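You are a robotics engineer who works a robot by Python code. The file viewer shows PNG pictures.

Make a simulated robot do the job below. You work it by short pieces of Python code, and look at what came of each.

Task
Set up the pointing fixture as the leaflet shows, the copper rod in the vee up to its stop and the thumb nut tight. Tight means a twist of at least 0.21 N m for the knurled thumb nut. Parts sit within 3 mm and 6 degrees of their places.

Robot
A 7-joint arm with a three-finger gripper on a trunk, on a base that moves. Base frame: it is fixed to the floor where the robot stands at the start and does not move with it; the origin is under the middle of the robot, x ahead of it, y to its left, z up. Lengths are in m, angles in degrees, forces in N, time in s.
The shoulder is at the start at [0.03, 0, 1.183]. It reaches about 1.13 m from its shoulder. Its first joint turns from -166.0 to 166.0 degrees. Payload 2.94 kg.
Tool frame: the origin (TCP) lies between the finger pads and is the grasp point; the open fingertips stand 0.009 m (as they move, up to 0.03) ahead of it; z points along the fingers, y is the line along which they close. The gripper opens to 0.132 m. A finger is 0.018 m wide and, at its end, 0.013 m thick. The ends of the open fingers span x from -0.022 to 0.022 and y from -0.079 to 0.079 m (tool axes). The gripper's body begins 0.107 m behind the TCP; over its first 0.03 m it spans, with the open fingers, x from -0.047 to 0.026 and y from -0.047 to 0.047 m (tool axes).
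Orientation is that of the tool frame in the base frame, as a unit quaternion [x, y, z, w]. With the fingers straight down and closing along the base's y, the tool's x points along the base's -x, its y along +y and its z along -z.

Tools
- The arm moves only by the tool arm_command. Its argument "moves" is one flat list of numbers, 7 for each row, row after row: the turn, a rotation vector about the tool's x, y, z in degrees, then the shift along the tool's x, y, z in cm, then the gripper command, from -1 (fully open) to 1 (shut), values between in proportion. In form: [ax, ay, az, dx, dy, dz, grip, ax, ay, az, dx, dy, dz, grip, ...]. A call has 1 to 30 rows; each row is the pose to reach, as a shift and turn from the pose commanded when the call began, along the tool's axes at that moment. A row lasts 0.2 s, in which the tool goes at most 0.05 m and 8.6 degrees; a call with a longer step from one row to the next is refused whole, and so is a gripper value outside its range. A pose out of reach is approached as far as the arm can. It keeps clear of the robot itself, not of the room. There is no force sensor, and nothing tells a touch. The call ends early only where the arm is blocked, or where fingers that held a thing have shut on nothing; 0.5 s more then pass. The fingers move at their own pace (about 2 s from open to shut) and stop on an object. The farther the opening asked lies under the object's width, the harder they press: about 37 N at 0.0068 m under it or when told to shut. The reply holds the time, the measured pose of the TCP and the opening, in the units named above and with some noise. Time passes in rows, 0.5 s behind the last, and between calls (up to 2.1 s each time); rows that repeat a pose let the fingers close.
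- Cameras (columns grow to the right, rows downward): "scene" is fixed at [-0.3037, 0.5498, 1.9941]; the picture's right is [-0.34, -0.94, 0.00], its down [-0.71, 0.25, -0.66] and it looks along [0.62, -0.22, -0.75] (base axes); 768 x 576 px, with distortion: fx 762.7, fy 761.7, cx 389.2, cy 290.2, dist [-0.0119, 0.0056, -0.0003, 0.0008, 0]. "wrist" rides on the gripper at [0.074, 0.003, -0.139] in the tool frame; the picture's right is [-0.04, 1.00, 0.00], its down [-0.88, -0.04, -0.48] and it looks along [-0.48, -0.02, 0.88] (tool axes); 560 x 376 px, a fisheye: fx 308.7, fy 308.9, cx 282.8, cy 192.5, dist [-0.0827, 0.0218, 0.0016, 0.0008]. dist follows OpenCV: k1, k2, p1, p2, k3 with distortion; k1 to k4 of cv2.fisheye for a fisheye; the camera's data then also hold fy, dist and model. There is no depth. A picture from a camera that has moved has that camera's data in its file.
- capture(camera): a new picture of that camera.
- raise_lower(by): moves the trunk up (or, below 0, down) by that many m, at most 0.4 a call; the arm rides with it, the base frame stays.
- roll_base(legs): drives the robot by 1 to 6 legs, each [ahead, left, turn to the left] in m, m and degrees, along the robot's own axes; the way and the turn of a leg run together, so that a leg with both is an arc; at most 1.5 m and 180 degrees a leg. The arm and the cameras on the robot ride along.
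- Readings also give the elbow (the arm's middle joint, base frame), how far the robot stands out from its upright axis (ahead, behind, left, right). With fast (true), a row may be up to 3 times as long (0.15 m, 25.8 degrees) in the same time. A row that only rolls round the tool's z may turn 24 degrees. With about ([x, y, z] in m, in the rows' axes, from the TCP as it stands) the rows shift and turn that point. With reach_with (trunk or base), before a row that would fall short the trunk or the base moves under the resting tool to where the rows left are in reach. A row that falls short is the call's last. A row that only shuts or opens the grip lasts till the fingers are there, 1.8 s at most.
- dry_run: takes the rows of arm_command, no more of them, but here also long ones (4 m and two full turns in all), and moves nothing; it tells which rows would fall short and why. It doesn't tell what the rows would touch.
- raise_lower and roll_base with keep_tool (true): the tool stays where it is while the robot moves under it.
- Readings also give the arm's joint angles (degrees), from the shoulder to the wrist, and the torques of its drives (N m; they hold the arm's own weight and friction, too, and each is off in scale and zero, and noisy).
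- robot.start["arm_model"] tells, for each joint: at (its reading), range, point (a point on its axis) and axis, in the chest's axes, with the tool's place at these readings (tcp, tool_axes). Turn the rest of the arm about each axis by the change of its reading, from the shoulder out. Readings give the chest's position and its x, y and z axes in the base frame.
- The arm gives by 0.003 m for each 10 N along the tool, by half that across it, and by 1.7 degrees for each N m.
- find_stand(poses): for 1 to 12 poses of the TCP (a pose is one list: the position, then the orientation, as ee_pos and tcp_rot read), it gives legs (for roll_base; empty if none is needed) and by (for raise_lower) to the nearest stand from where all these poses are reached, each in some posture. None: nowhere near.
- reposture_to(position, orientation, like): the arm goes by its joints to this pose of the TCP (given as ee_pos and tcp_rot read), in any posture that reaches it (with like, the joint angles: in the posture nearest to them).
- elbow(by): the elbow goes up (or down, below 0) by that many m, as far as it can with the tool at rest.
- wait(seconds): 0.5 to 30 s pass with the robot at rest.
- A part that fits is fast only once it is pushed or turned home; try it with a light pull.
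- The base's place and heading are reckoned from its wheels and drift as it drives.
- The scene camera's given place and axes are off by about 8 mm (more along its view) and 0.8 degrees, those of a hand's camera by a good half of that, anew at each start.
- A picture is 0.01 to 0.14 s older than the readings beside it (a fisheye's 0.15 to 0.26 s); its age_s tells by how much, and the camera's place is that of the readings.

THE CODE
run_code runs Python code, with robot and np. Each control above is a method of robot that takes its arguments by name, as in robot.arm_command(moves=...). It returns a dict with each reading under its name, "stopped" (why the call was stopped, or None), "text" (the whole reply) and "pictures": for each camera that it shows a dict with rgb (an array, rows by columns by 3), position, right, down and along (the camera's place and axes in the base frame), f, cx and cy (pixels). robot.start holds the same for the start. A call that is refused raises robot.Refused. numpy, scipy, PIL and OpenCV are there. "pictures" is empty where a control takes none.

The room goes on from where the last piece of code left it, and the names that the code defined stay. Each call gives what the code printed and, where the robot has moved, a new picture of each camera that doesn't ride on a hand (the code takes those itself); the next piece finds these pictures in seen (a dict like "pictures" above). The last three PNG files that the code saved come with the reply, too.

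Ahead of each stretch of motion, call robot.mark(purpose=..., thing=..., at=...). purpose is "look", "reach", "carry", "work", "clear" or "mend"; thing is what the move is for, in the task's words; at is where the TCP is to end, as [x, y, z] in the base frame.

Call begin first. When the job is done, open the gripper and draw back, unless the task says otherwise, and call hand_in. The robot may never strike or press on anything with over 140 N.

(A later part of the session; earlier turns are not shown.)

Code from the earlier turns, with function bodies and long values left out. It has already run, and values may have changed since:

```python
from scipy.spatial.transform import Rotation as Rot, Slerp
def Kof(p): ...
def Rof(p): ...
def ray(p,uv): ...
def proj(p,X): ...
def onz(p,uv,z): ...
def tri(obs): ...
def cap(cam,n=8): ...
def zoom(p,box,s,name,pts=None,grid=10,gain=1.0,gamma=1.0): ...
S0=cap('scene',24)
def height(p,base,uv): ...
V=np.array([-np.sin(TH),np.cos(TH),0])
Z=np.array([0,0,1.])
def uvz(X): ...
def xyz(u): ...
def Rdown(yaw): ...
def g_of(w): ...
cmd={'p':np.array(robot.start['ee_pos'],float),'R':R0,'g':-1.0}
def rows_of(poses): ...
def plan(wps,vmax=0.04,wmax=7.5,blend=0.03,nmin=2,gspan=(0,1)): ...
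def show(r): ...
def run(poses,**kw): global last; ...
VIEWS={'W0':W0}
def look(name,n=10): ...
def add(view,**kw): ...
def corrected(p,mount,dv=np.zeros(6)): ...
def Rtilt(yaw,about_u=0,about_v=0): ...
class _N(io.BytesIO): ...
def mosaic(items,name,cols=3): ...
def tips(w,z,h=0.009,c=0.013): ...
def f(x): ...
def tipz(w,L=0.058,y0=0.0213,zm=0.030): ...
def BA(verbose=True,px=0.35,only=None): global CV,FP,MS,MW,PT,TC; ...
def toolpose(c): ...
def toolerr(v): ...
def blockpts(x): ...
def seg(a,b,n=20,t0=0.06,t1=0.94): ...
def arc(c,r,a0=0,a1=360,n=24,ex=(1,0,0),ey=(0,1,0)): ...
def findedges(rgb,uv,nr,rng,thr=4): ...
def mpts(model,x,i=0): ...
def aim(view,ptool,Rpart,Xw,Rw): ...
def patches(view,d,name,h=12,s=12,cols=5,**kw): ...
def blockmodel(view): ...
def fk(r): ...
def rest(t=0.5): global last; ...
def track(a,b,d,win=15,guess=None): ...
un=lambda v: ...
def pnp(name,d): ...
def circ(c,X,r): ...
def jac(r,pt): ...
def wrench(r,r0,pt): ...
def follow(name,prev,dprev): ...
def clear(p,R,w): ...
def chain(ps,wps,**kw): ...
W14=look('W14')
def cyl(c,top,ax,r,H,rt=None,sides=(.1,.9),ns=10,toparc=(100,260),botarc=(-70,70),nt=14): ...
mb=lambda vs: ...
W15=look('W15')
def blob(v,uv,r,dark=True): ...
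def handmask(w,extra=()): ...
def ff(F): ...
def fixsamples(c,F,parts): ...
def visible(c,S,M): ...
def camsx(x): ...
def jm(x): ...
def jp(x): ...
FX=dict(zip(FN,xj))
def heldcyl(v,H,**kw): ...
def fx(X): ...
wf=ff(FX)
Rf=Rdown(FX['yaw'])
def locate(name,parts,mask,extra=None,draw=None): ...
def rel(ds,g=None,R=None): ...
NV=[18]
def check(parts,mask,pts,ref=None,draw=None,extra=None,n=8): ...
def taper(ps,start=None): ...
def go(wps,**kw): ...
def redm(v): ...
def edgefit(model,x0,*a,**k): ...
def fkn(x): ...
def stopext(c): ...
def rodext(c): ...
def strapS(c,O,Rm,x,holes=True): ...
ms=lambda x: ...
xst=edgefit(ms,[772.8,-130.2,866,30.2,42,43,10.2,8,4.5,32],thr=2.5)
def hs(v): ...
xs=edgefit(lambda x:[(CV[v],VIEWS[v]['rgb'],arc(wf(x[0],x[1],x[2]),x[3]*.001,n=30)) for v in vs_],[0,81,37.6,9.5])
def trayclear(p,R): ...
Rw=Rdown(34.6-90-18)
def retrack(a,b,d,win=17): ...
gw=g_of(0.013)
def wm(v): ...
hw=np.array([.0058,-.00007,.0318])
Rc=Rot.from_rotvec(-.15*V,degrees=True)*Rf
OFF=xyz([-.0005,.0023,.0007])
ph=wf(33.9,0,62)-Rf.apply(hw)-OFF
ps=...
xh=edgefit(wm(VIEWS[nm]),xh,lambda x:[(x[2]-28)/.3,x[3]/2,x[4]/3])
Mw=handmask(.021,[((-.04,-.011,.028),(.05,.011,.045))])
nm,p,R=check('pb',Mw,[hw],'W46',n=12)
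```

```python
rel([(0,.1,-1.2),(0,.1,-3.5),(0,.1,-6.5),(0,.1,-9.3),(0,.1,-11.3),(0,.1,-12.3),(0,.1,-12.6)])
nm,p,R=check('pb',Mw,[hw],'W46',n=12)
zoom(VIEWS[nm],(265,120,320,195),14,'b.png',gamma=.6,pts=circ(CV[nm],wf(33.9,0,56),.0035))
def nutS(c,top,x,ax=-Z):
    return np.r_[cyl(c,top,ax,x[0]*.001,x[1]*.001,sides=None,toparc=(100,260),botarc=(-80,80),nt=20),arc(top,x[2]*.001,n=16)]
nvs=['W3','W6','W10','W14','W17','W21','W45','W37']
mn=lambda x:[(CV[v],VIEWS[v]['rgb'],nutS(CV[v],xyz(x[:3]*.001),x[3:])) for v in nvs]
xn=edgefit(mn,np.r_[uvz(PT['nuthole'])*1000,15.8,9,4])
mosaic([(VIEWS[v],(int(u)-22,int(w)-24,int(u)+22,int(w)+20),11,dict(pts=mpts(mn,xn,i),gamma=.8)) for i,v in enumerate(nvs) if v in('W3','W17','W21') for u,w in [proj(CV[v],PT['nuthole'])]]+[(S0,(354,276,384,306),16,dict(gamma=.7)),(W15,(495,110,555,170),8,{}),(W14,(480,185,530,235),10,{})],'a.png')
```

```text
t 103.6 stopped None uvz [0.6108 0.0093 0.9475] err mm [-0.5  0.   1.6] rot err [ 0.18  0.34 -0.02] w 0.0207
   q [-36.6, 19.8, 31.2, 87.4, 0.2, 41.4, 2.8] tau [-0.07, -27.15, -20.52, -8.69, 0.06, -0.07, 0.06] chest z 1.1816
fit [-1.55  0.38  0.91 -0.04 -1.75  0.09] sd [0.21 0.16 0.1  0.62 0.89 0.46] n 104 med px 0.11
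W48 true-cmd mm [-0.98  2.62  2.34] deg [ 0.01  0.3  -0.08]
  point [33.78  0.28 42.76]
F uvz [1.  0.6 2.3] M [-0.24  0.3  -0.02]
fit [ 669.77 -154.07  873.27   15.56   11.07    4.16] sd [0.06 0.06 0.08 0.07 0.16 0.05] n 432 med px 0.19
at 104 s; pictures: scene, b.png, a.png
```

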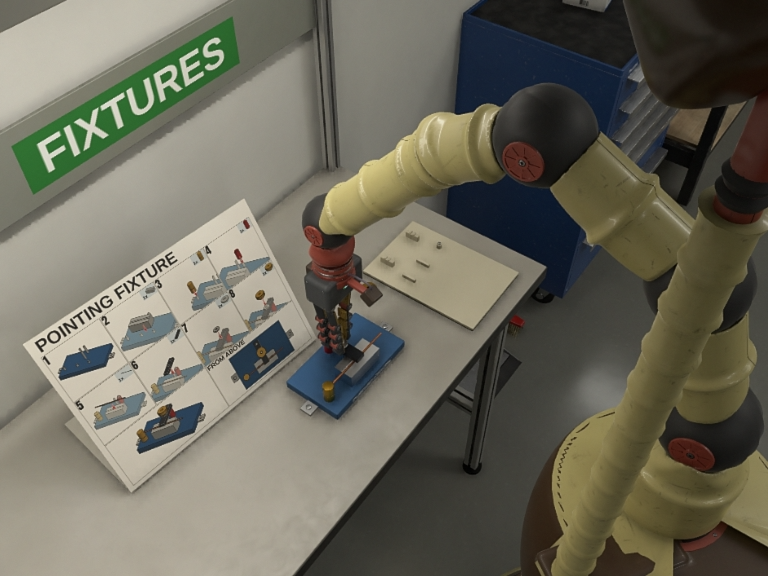

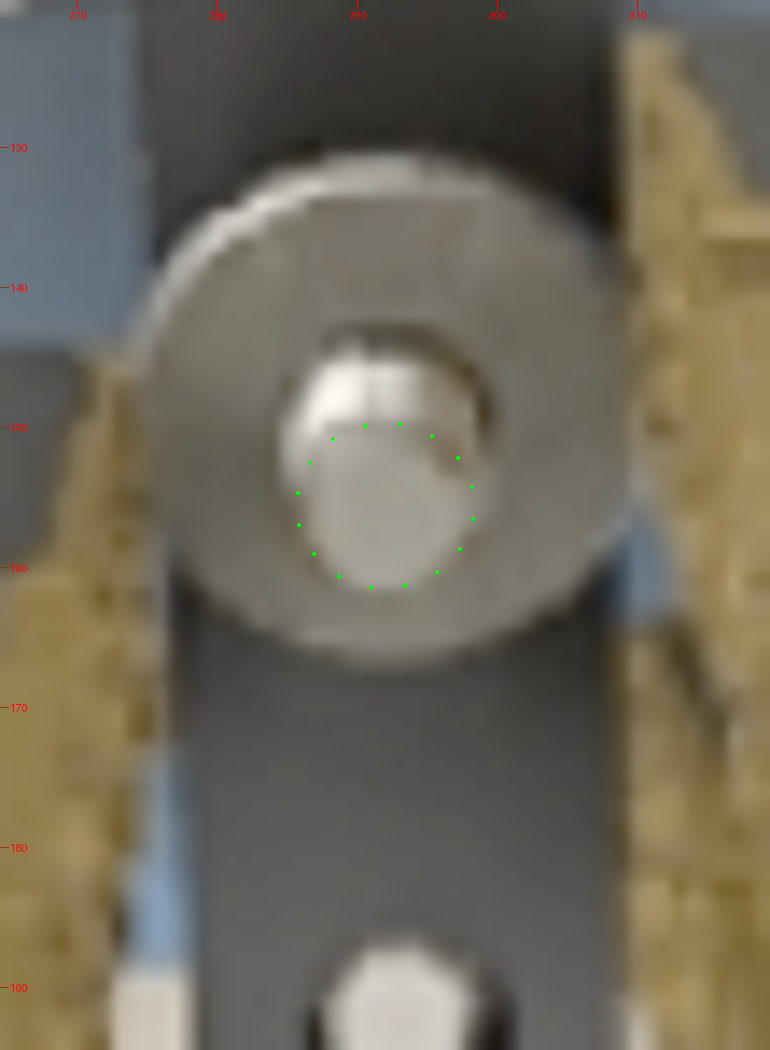

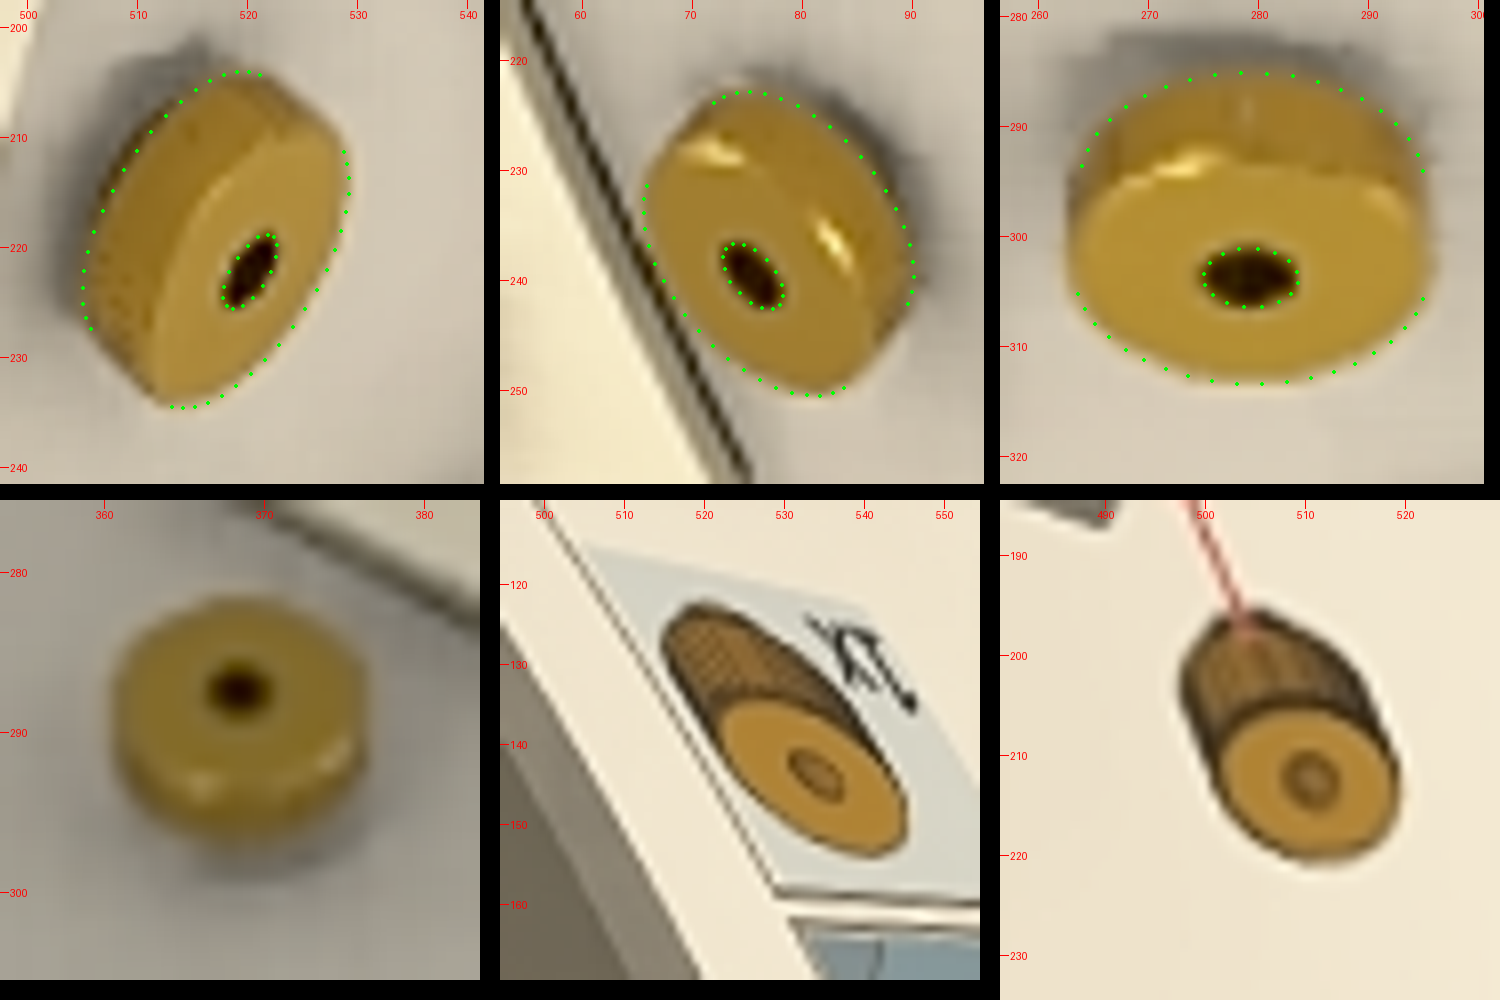

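```python
robot.mark(purpose='clear',thing='washer',at=(cmd['p']+Z*.035).tolist())
p0=cmd['p'].copy();g46=g_of(0.046);g32=g_of(0.031)
run([(p0,cmd['R'],g32)])
nc=xyz(xn[:3]*.001);Rn_=Rdown(FX['yaw']+78);pn=nc-xyz([-.001,.002,0])
robot.mark(purpose='reach',thing='thumb nut',at=(pn+Z*.019).tolist())
ps=taper(plan([(cmd['p']+Z*.04,cmd['R'],g46),(pn+xyz([-.008,.02,.085]),Rdown(FX['yaw']+68),g46),(pn+Z*.043,Rn_,g46)],vmax=0.033,blend=0.02,wmax=8.2))
print(min(clear(p,R,.046).min() for p,R,g in ps),len(ps))
run(ps)
NV[0]+=1;nm='W%d'%NV[0];v=look(nm,16);print(nm)
zoom(v,(0,0,560,376),3,'a.png',grid=20,pts=proj(corrected(v,MW),list(PT.values())))
Sx=cap('scene',24);zoom(Sx,(300,315,400,415),10,'b.png',gain=1.3)
```

```text
t 104.4 stopped None uvz [0.6097 0.0102 0.9478] err mm [-1.6  0.9  1.9] rot err [ 0.18  0.34 -0.02] w 0.0306
   q [-36.6, 19.7, 31.3, 87.5, 0.2, 41.3, 2.8] tau [-0.59, -28.26, -21.48, -9.86, -0.07, 0.1, 0.15] chest z 1.1816
73.0 16
t 107.9 stopped None uvz [ 0.6698 -0.1549  0.917 ] err mm [-1.   1.2  0.7] rot err [-0.13  0.32  0.13] w 0.0459
   q [-21.9, 31.5, 28.0, 75.3, -0.1, 45.2, -89.7] tau [-1.08, -31.85, -22.76, -9.95, -0.17, 0.15, 0.12] chest z 1.1817
W49
at 108 s; pictures: scene, a.png, b.png
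```

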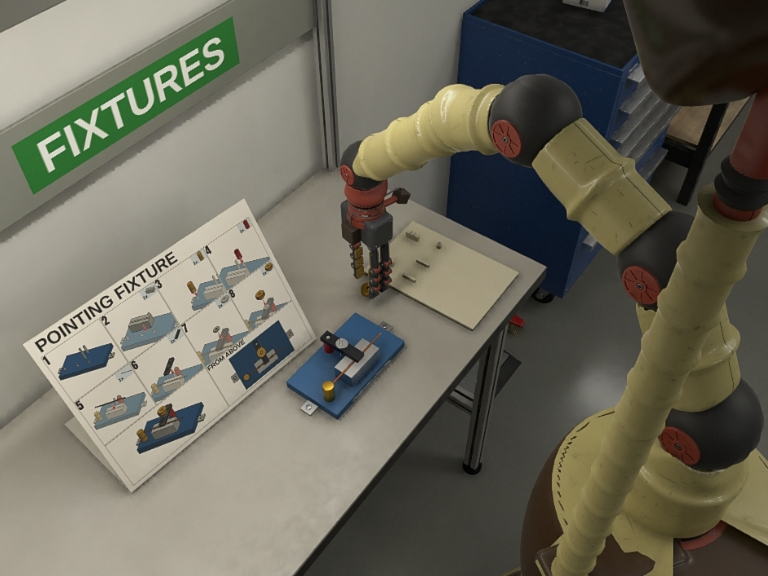

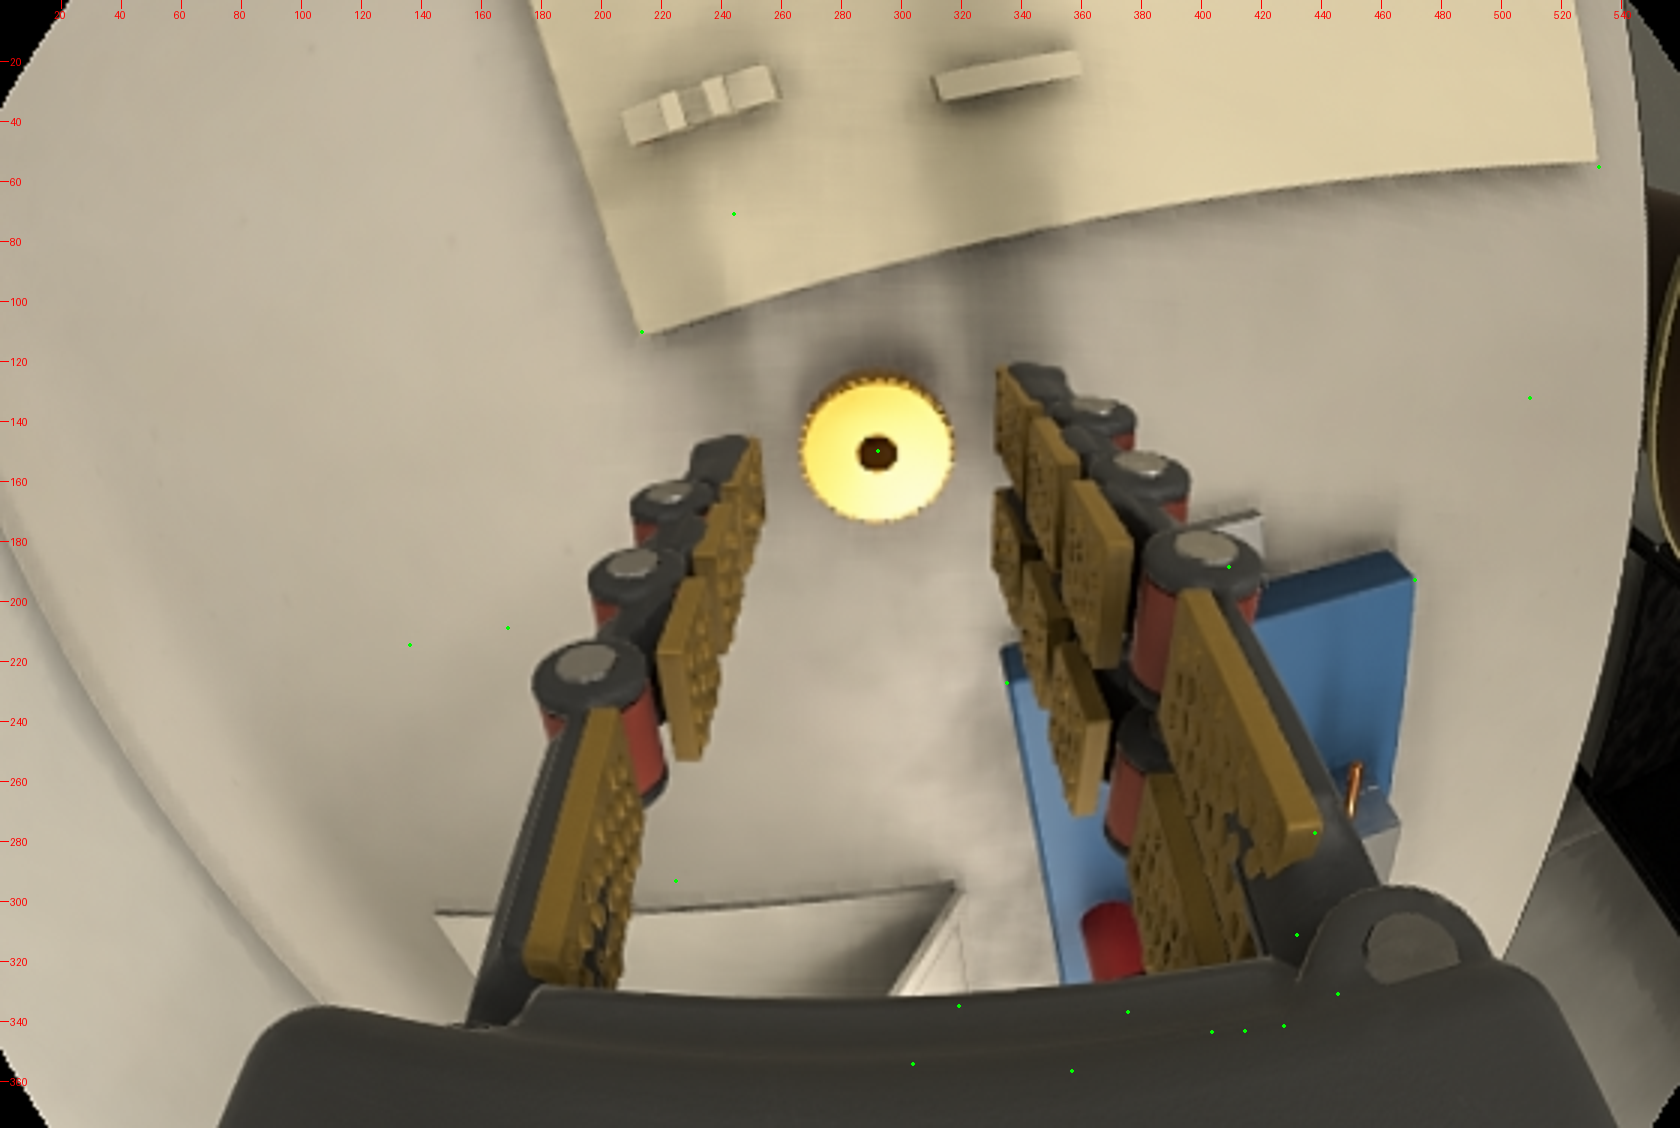

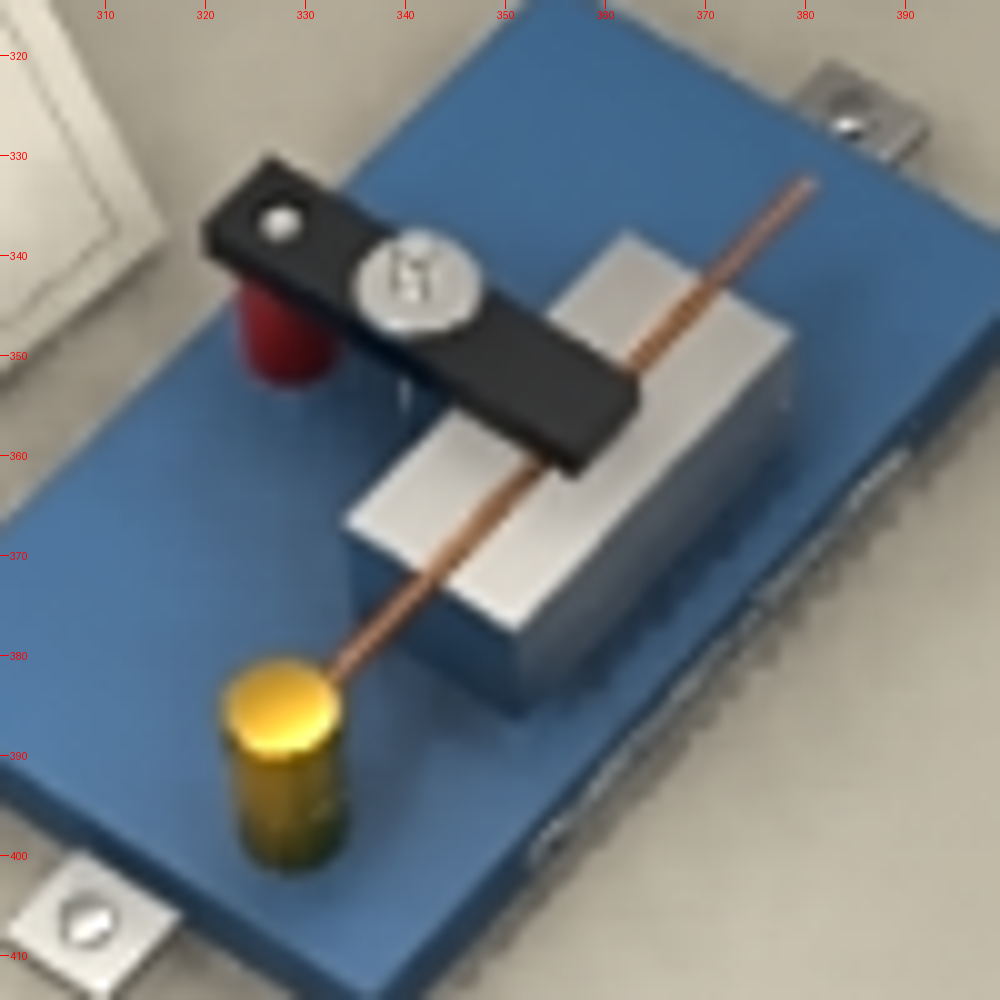

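```python
W49=VIEWS['W49']
d49=dict(nuthole=blob(W49,(292,150.7),9),tray_far_l=(213.2,111.6),tray_near_l=(532.3,52.8),plate_nr=(471,192),plate_fr=(334.2,227.8))
p,R=pnp('W49',d49);nt_=R.inv().apply(onz(CV['W49'],d49['nuthole'],nc[2])-p);print(nt_)
pg=cmd['p']+R.apply([nt_[0]+.00075,nt_[1]-.0002,0])-Z*(nt_[2]-.019);print(uvz(pg-cmd['p']))
ps=plan([(pg,Rn_,g46)],vmax=0.012);gn=g_of(0.022)
run(ps+[(pg,Rn_,gn)])
NV[0]+=1;nm='W%d'%NV[0];v=look(nm,12);print(nm)
d50=retrack(W49,v,{k:d49[k] for k in d49 if k not in('nuthole','plate_fr')});p,R=pnp(nm,d50);print(R.inv().apply(nc-p))
def nm_(v): return lambda x:[(TC,v['rgb'],np.r_[arc(x[:3]*.001,x[3]*.001,95,265,30),arc(x[:3]*.001,x[4]*.001,n=24)])]
xh=edgefit(nm_(v),[-.7,.2,19,15.8,4.1],lambda x:[(x[2]-19)/.3])
zoom(v,(240,110,350,210),10,'a.png',pts=mpts(nm_(v),xh))
```

```text
pnp dv [-0.37 -0.78 -0.13] [ 0.02  0.03 -0.38] res {'nuthole': 0.2, 'tray_far_l': 0.2, 'tray_near_l': 1.1, 'plate_nr': 0.3, 'plate_fr': 1.3}
W49 true-cmd mm [-1.23  1.53 -0.22] deg [-0.19  0.26 -0.21]
[-0.0007 -0.0001  0.0428]
[ 0.0002 -0.0001 -0.0238]
t 110.8 stopped None uvz [ 0.6696 -0.1553  0.8938] err mm [-1.5  0.9  1.3] rot err [0.11 0.04 0.13] w 0.0306
   q [-21.8, 33.3, 28.7, 74.6, 0.3, 43.1, -90.2] tau [-0.21, -32.95, -23.1, -9.61, 0.02, 0.09, 0.1] chest z 1.1817
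W50
pnp dv [ 0.51 -0.32 -0.98] [ 0.07 -0.03 -0.11] res {'tray_far_l': 0.1, 'tray_near_l': 0.6, 'plate_nr': 0.6}
W50 true-cmd mm [-0.14  1.25 -0.91] deg [ 0.05 -0.03  0.07]
[-0.0006  0.0013  0.0183]
fit [-1.31  0.45 19.   15.66  4.2 ] sd [0.16 0.06 0.3  0.09 0.06] n 54 med px 0.19
at 111 s; pictures: scene, a.png
```

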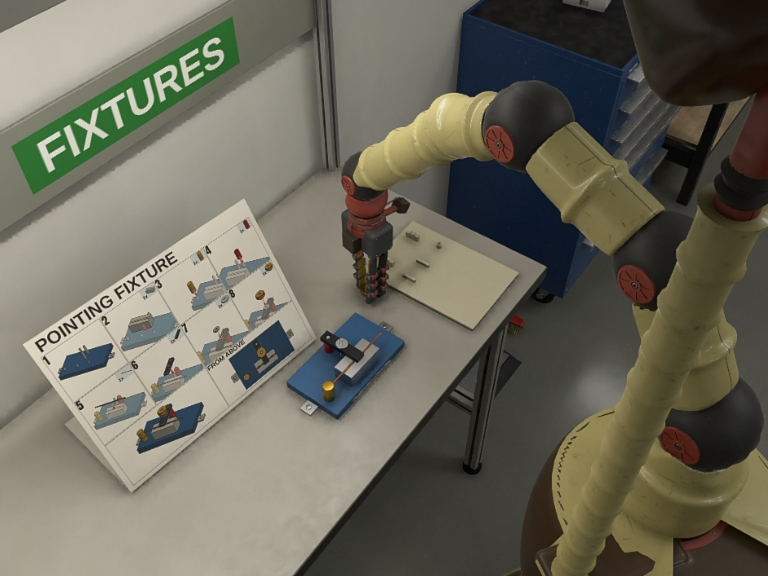

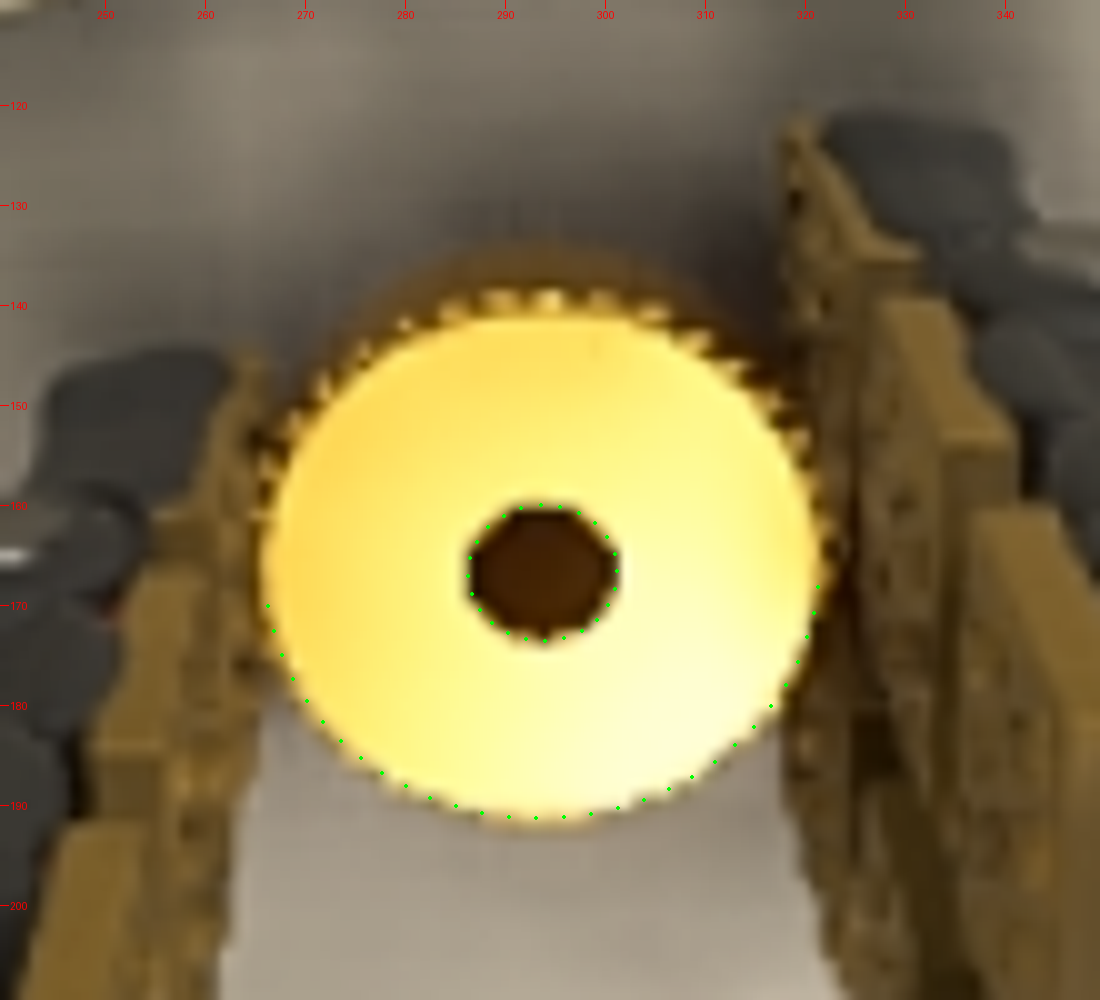

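```python
hn=np.array([-.0012,.00045,.0354]);AX=np.array([-.0007,0,0])
def sfix(c,x): return strapS(c,wf(x[0],x[1],x[2]),Rot.from_euler('z',FX['yaw']+x[3],degrees=True).as_matrix(),xst[4:],False)
Mw0=handmask(.021,[((-.006,-.011,.028),(.017,.011,.032))]);vv=['W45','W46','W47']
oks={v:visible(CV[v],sfix(CV[v],[34.2,.2,42,0]),Mw0) for v in vv}
xsf=edgefit(lambda x:[(CV[v],VIEWS[v]['rgb'],sfix(CV[v],x)[oks[v]]) for v in vv],[34.2,.2,42,0],lambda x:[(x[2]-41.8)/.3])
robot.mark(purpose='carry',thing='thumb nut',at=wf(33.9,0,56+35.4).tolist())
Y0=FX['yaw']+160;TILT=Rot.from_rotvec(-.25*V,degrees=True);OFF=xyz([-.0001,.0023,.0009])
Rc=TILT*Rdown(Y0);ph=wf(33.9,0,62)-Rdown(Y0).apply(hn-AX)-OFF
ps=taper(plan([(cmd['p']+xyz([-.003,.003,.06]),Rdown(FX['yaw']+92),gn),(ph+xyz([0,-.015,.025]),Rdown(Y0-5),gn),(ph,Rc,gn)],vmax=0.033,blend=0.03,wmax=8))
print([float(clear(p,R,.031).min()) for p,R,g in ps]);assert min(clear(p,R,.031).min() for p,R,g in ps)>25
print(robot.dry_run(moves=rows_of(ps))['text'])
run(ps)
Mn=handmask(.031,[((-.017,-.016,.019),(.015,.016,.031))])
ext=lambda c:np.r_[sfix(c,xsf),arc(wf(*xs[:3]),xs[3]*.001,n=20)]
nm,p,R=check('pb',Mn,[hn],draw='a.png',n=12,extra=ext)
xh=edgefit(nm_(VIEWS[nm]),xh,lambda x:[(x[2]-18.8)/.3]);print(last['text'])
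```

```text
fit [33.97  0.41 44.6   0.02] sd [0.09 0.05 0.36 0.12] n 100 med px 0.21
[111.0, 109.0, 107.0, 100.0, 83.0, 73.0, 71.0, 68.0, 65.0, 73.0, 83.0, 82.0, 79.0, 79.0, 79.0]
every row is in reach
t 113.9 stopped None uvz [0.6038 0.01   0.9707] err mm [-1.6  0.4  0.5] rot err [-0.1   0.05 -0.19] w 0.0306
   q [-36.7, 16.9, 31.0, 88.9, -0.3, 42.7, -156.4] tau [-0.13, -27.38, -22.01, -9.87, 0.03, -0.13, 0.03] chest z 1.1824
fit [-0.87  0.03  0.41 -0.41 -4.4  -0.51] sd [0.44 0.26 0.14 0.92 1.63 0.4 ] n 122 med px 0.11
W51 true-cmd mm [-1.96  2.01 -0.2 ] deg [-0.51 -0.34 -0.39]
  point [31.75 -0.37 60.89]
fit [-1.34  0.24 18.8  15.68  4.12] sd [0.18 0.09 0.3  0.12 0.09] n 51 med px 0.28
time: 113.9
ee_pos: [0.495, 0.3459, 0.9707]
tcp_rot: [0.993, 0.117, 0.002, 0.0]
gripper_width: 0.0306
joint angles: [-36.7, 16.9, 31.0, 88.9, -0.3, 42.7, -156.4]
joint torques: [-0.13, -27.38, -22.01, -9.87, 0.03, -0.13, 0.03]
elbow: [0.2354, 0.1564, 1.5166]
joints allow a turn about the tool's z of: [330.0, -10.0]
trunk travel left (down, up): [-0.246, 0.294]
robot x, y, heading: [-0.0031, -0.0019, -0.1]
stands out: [0.589, 0.27, 0.411, 0.27]
chest position: [0.0049, 0.0042, 1.1824]
chest axes: [[1.0, 0.0, -0.0041], [0.0, 1.0, -0.0037], [0.0041, 0.0037, 1.0]]
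at 114 s; pictures: scene, a.png
```

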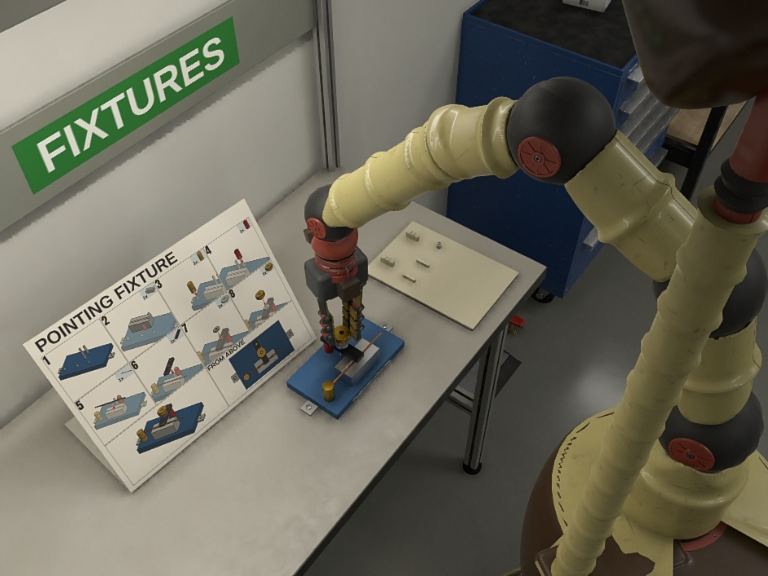

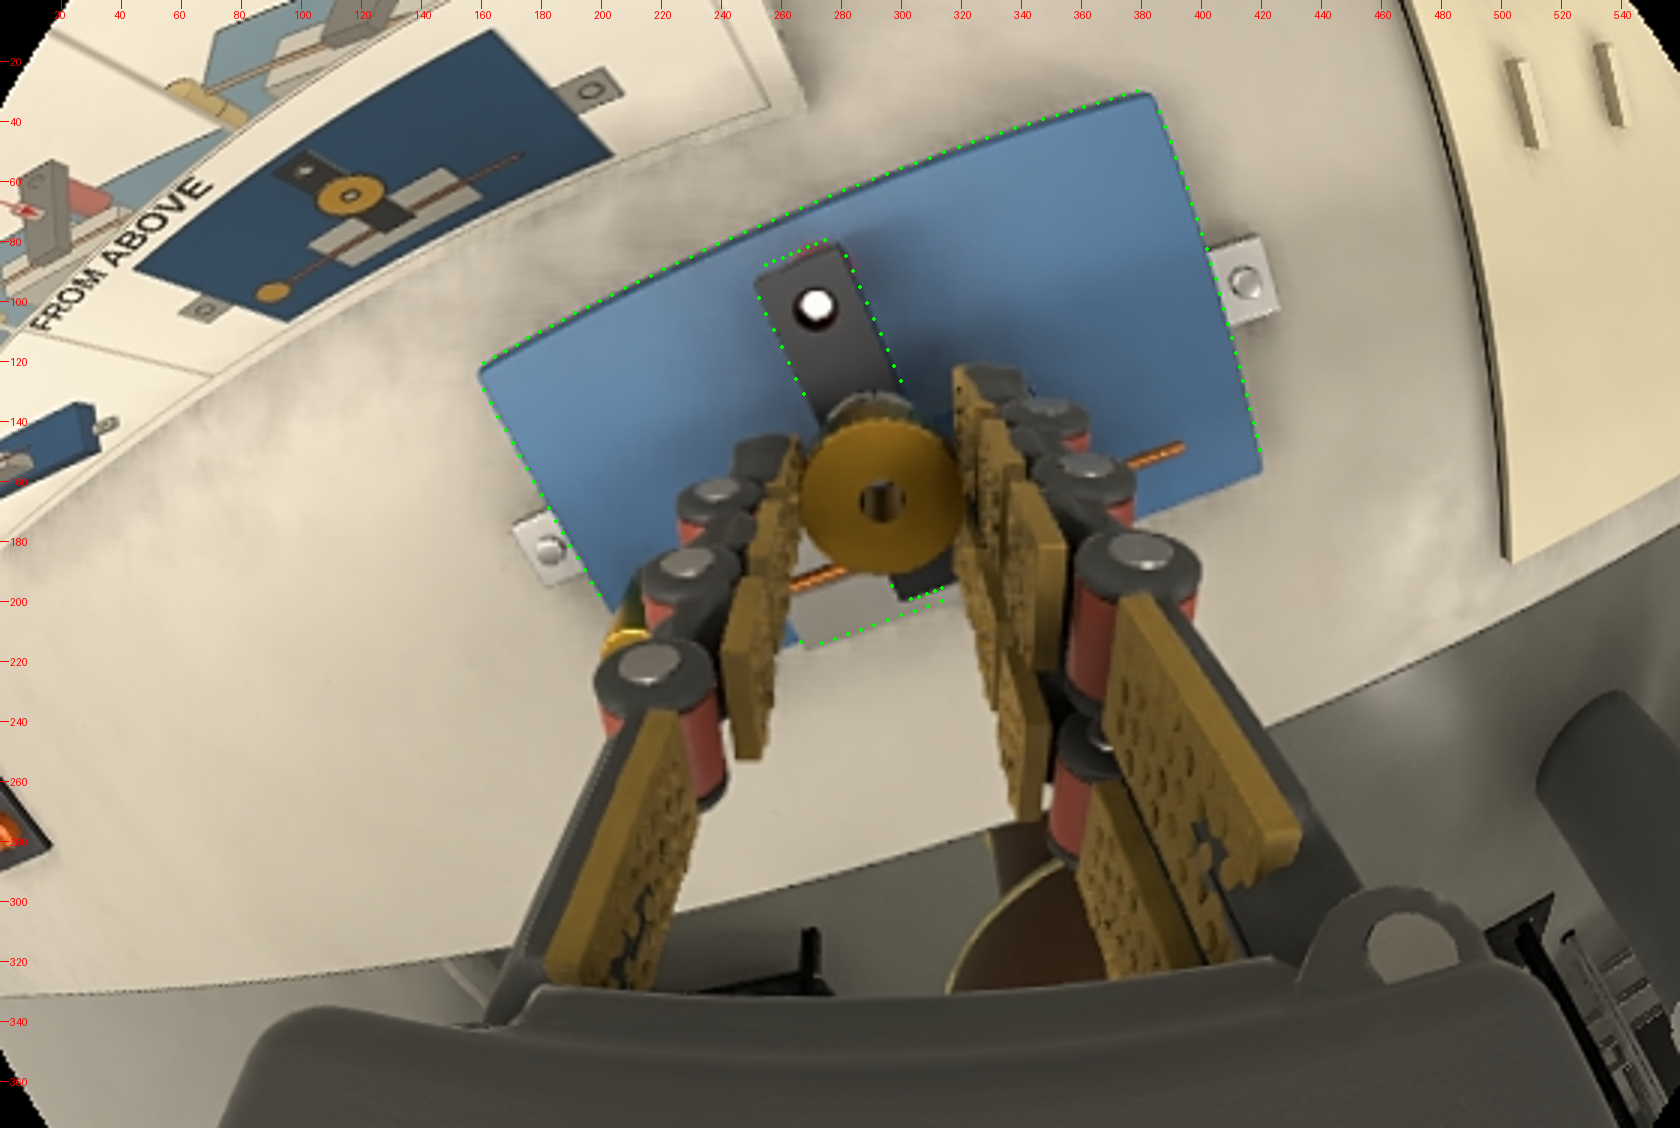

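```python
W51=VIEWS['W51']
d51=dict(heeltop=blob(W51,(272.3,101.7),7,False),screwR=(415.5,94),screwL=(182.8,182.6),plate_nr=(421,156),plate_fr=(385,31.6),plate_fl=(159.2,124.2),leafscrew=(196.8,30.2),leafcorner=(204.8,51.2),tray_near_l=(504.6,187.5))
patches(W51,d51,'a.png')
print({k:np.round(fx(PT[k]),2) for k in list(d51)+['studtop','plate_nl']})
p,R=pnp('W51',d51);print(fx(p+R.apply(hn)))
_fs=fixsamples
def fixsamples(c,F,parts):
    S=[_fs(c,F,parts)] if set(parts)&set('pbsth') else []
    if 'q' in parts:
        w=ff(F);q=fx(c['position']);cq=fx(cmd['p']+cmd['R'].apply(TC['position']))
        zb=-15.5 if cq[0]>F['back'] else 0
        S+=[seg(w(F['back'],F['right'],zb),w(F['back'],F['left'],zb),40,.02,.98),seg(w(-33,F['right'],0),w(F['back'],F['right'],0),24),seg(w(-33,F['left'],0),w(F['back'],F['left'],0),24)]
        if cq[0]>-20: S.append(seg(w(-32.6,F['right'],0),w(-32.6,F['left'],0),40,.02,.98))
        S.append(arc(w(66,-.05,38.6),.0032,n=24))
    return np.concatenate(S)
p,R=locate('W51','qb',Mn,draw='b.png');print(fx(p+R.apply(hn)))
print('heel ray',fx(onz(CV['W51'],d51['heeltop'],wf(0,0,38.6)[2])))
```

```text
['heeltop', 'screwR', 'screwL', 'plate_nr', 'plate_fr', 'plate_fl', 'leafscrew', 'leafcorner', 'tray_near_l']
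{'heeltop': array([65.44, -0.12, 38.31]), 'screwR': array([  21.41, -112.32,   -9.37]), 'screwL': array([ 21.19, 112.25,  -9.37]), 'plate_nr': array([-32.95, -99.81,  -0.56]), 'plate_fr': array([ 83.26, -99.77,  -0.22]), 'plate_fl': array([ 82.81, 100.51,  -1.16]), 'leafscrew': array([133.89,  27.57,  25.45]), 'leafcorner': array([118.22,  35.72,  -1.82]), 'tray_near_l': array([-116.02, -205.97,  -10.58]), 'studtop': array([33.84, -0.22, 56.24]), 'plate_nl': array([-32.9 ,  99.94,  -1.39])}
pnp dv [ 1.46 -0.27 -0.35] [ 0.09  0.12 -0.12] res {'heeltop': 0.4, 'screwR': 0.1, 'screwL': 1.2, 'plate_nr': 0.6, 'plate_fr': 2.2, 'plate_fl': 1.1, 'leafscrew': 0.5, 'leafcorner': 0.6, 'tray_near_l': 1.1}
W51 true-cmd mm [-0.78  1.31 -0.55] deg [-0.09  0.05 -0.46]
[32.6942 -0.8007 60.5431]
fit [ 1.64  0.16 -0.2  -0.12  2.33 -1.12] sd [0.22 0.15 0.1  0.51 0.81 0.42] n 124 med px 0.1
W51 true-cmd mm [-0.04  1.13 -0.34] deg [-0.11  0.2  -0.45]
[33.342  -0.9872 60.7579]
heel ray [66.0551 -0.0763 38.6   ]
at 114 s; pictures: a.png, b.png
```

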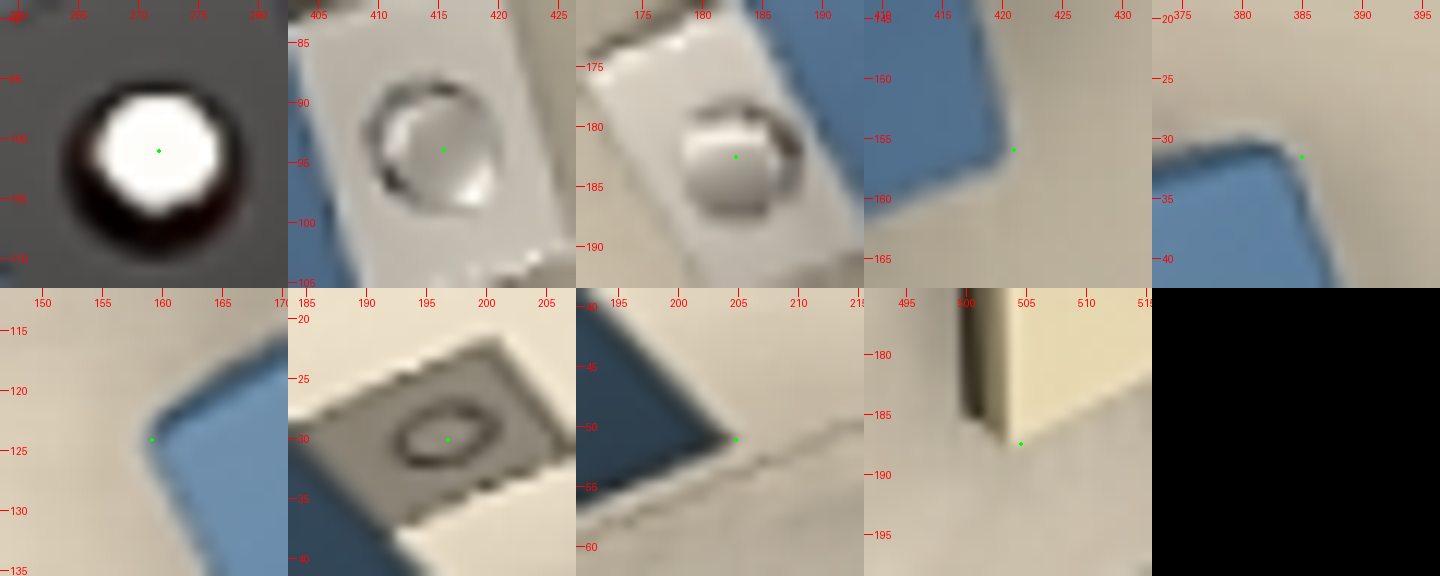

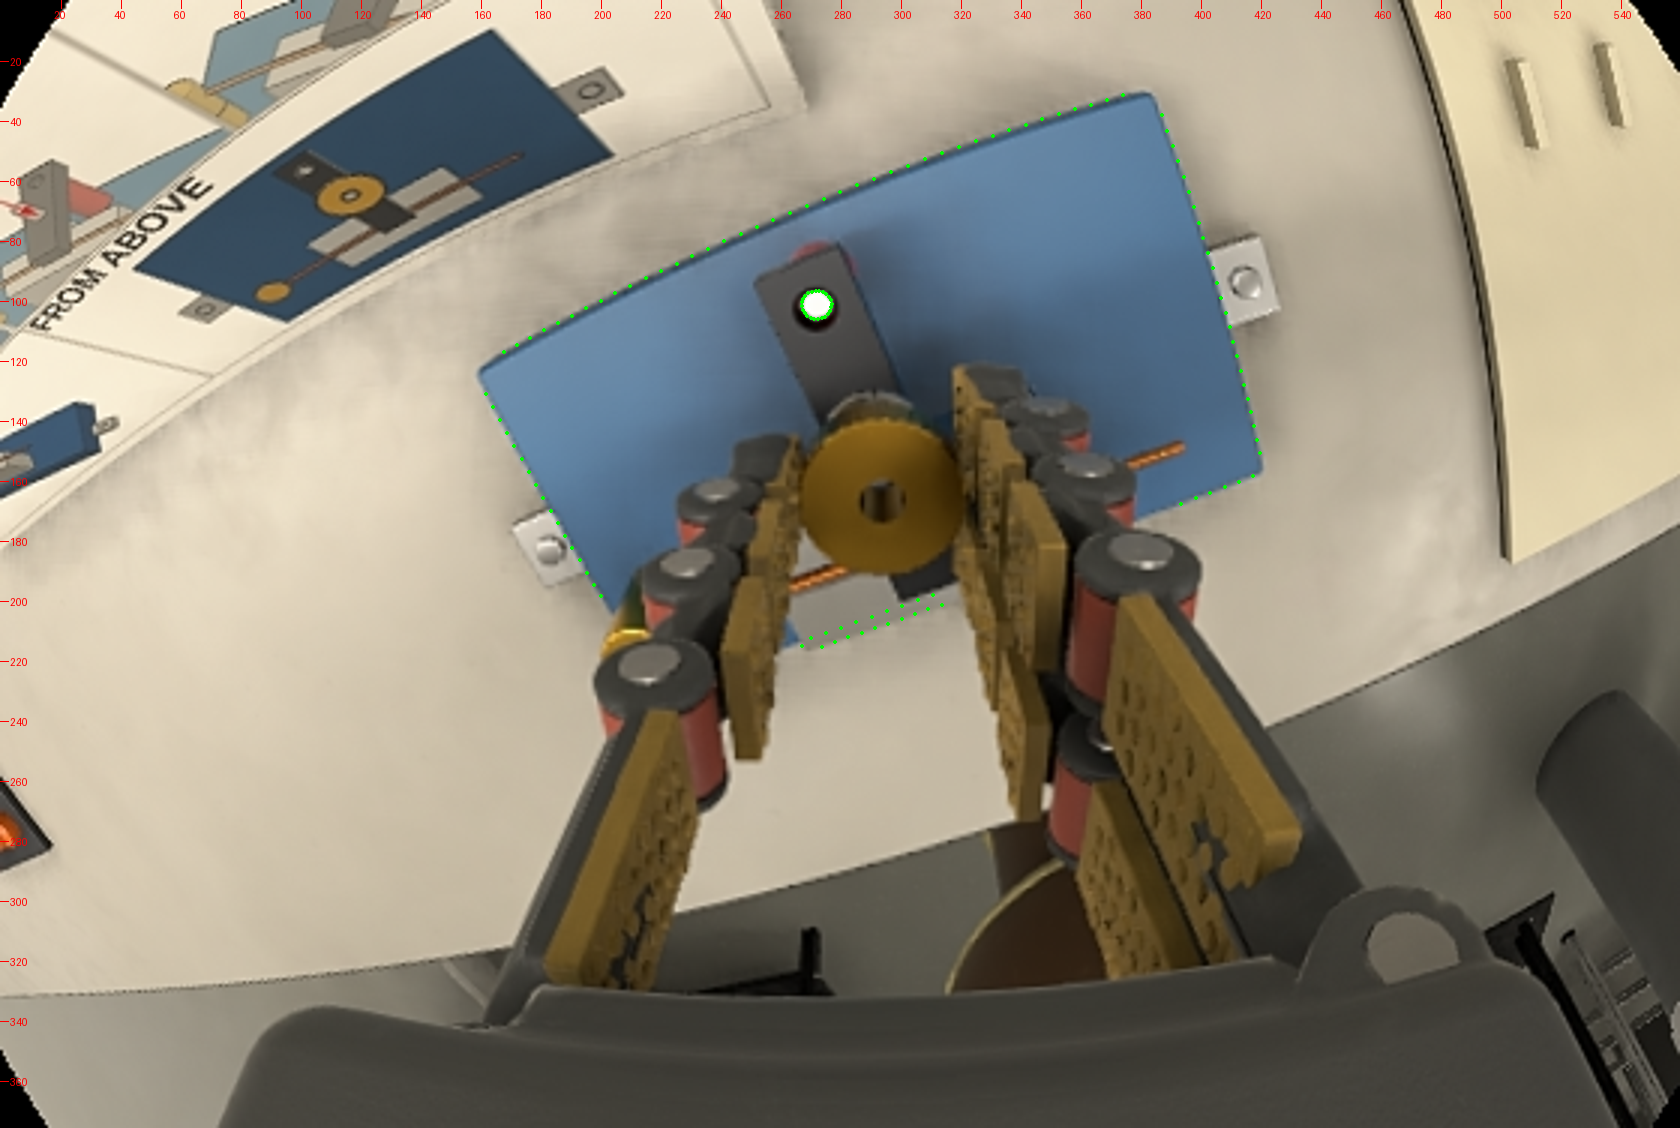

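```python
rel([(.45,.4,-1),(.8,.65,-2.2),(.9,.7,-3),(.9,.7,-3.2)])
nm,p,R=check('qb',Mn,[hn],n=12)
```

```text
t 114.8 stopped None uvz [0.6058 0.0124 0.967 ] err mm [-0.4  2.2 -0. ] rot err [-0.15  0.2  -0.3 ] w 0.0306
   q [-36.8, 17.4, 31.1, 88.5, -0.3, 42.6, -156.3] tau [0.02, -28.13, -21.71, -9.68, -0.09, -0.05, 0.11] chest z 1.1824
fit [-0.03 -0.34  0.45 -0.27  0.48 -0.06] sd [0.19 0.16 0.1  0.56 0.68 0.38] n 126 med px 0.11
W52 true-cmd mm [-0.72  1.69  0.56] deg [-0.11  0.12 -0.37]
  point [33.6   0.27 58.46]
at 115 s; pictures: scene
```

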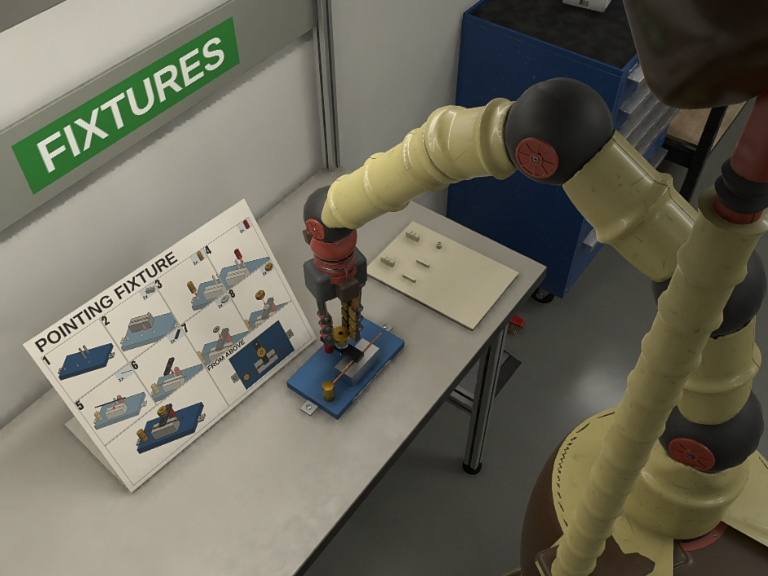

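```python
rel([(.2,-.2,-.8),(.25,-.25,-1.8),(.25,-.25,-2.8),(.25,-.25,-3.8),(.2,-.25,-4.7),(.2,-.25,-5)])
nm,p,R=check('qb',Mn,[hn],'W52',n=12)
xh=edgefit(nm_(VIEWS[nm]),xh,lambda x:[(x[2]-18.8)/.3])
zoom(VIEWS[nm],(240,80,350,210),9,'a.png',gamma=.7)
```

```text
t 116.2 stopped None uvz [0.604  0.0104 0.965 ] err mm [-2.5  0.4  3. ] rot err [ 0.1  -0.06  0.27] w 0.0306
   q [-36.7, 17.6, 31.2, 88.5, 0.0, 42.3, -157.1] tau [-0.23, -24.05, -20.12, -9.78, -0.02, -1.06, 0.04] chest z 1.1815
fit [ 1.04  1.09  0.11 -2.61  0.97 -3.63] sd [0.23 0.22 0.11 0.76 0.85 0.48] n 122 med px 0.15
W53 true-cmd mm [0.22 2.17 3.07] deg [-0.14  0.15 -0.22]
  point [34.73  0.48 55.97]
F uvz [-4.2 -0.6  7.1] M [-0.02 -0.21 -0.06]
fit [-1.21  0.43 18.8  15.73  4.32] sd [0.16 0.07 0.3  0.1  0.06] n 52 med px 0.13
at 116 s; pictures: scene, a.png
```

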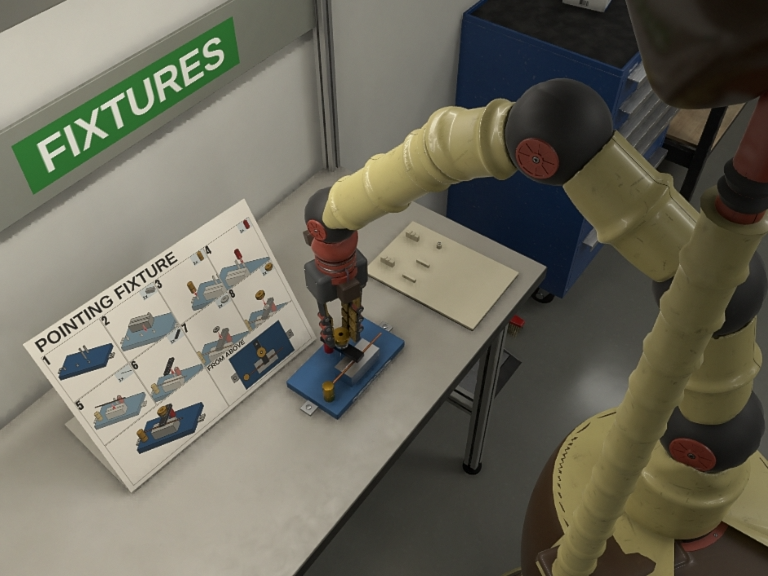

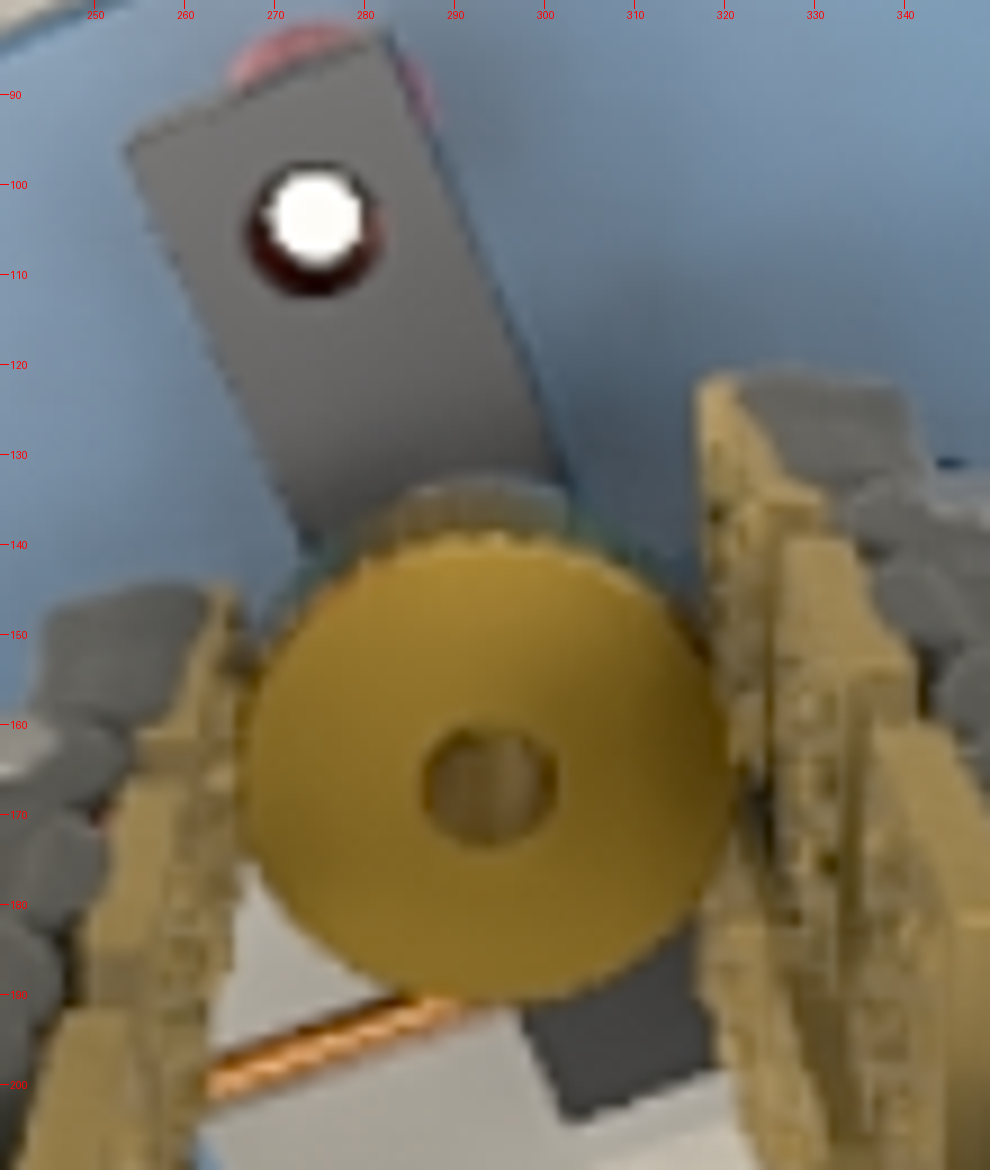

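```python
rel([(-.5,-.2,.5),(-1,-.4,.7),(-1.3,-.5,.7),(-1.35,-.5,.7)])
nm,p,R=check('qb',Mn,[hn],'W52',n=12)
```

```text
t 117.1 stopped None uvz [0.6035 0.0115 0.9625] err mm [-1.6  2.  -0.2] rot err [ 0.1  -0.06  0.27] w 0.0306
   q [-36.7, 17.4, 31.5, 88.8, 0.1, 41.7, -157.2] tau [-1.04, -28.89, -22.21, -10.05, 0.17, 0.34, 0.17] chest z 1.1809
fit [ 0.82  0.35 -0.05 -0.02  3.26 -0.06] sd [0.2  0.15 0.1  0.54 0.77 0.41] n 121 med px 0.12
W54 true-cmd mm [ 0.81  1.83 -1.38] deg [0.16 0.11 0.16]
  point [33.99 -0.17 52.21]
F uvz [ 0.7 -1.5 -2.2] M [ 0.12 -0.16  0.06]
at 117 s; pictures: scene
```

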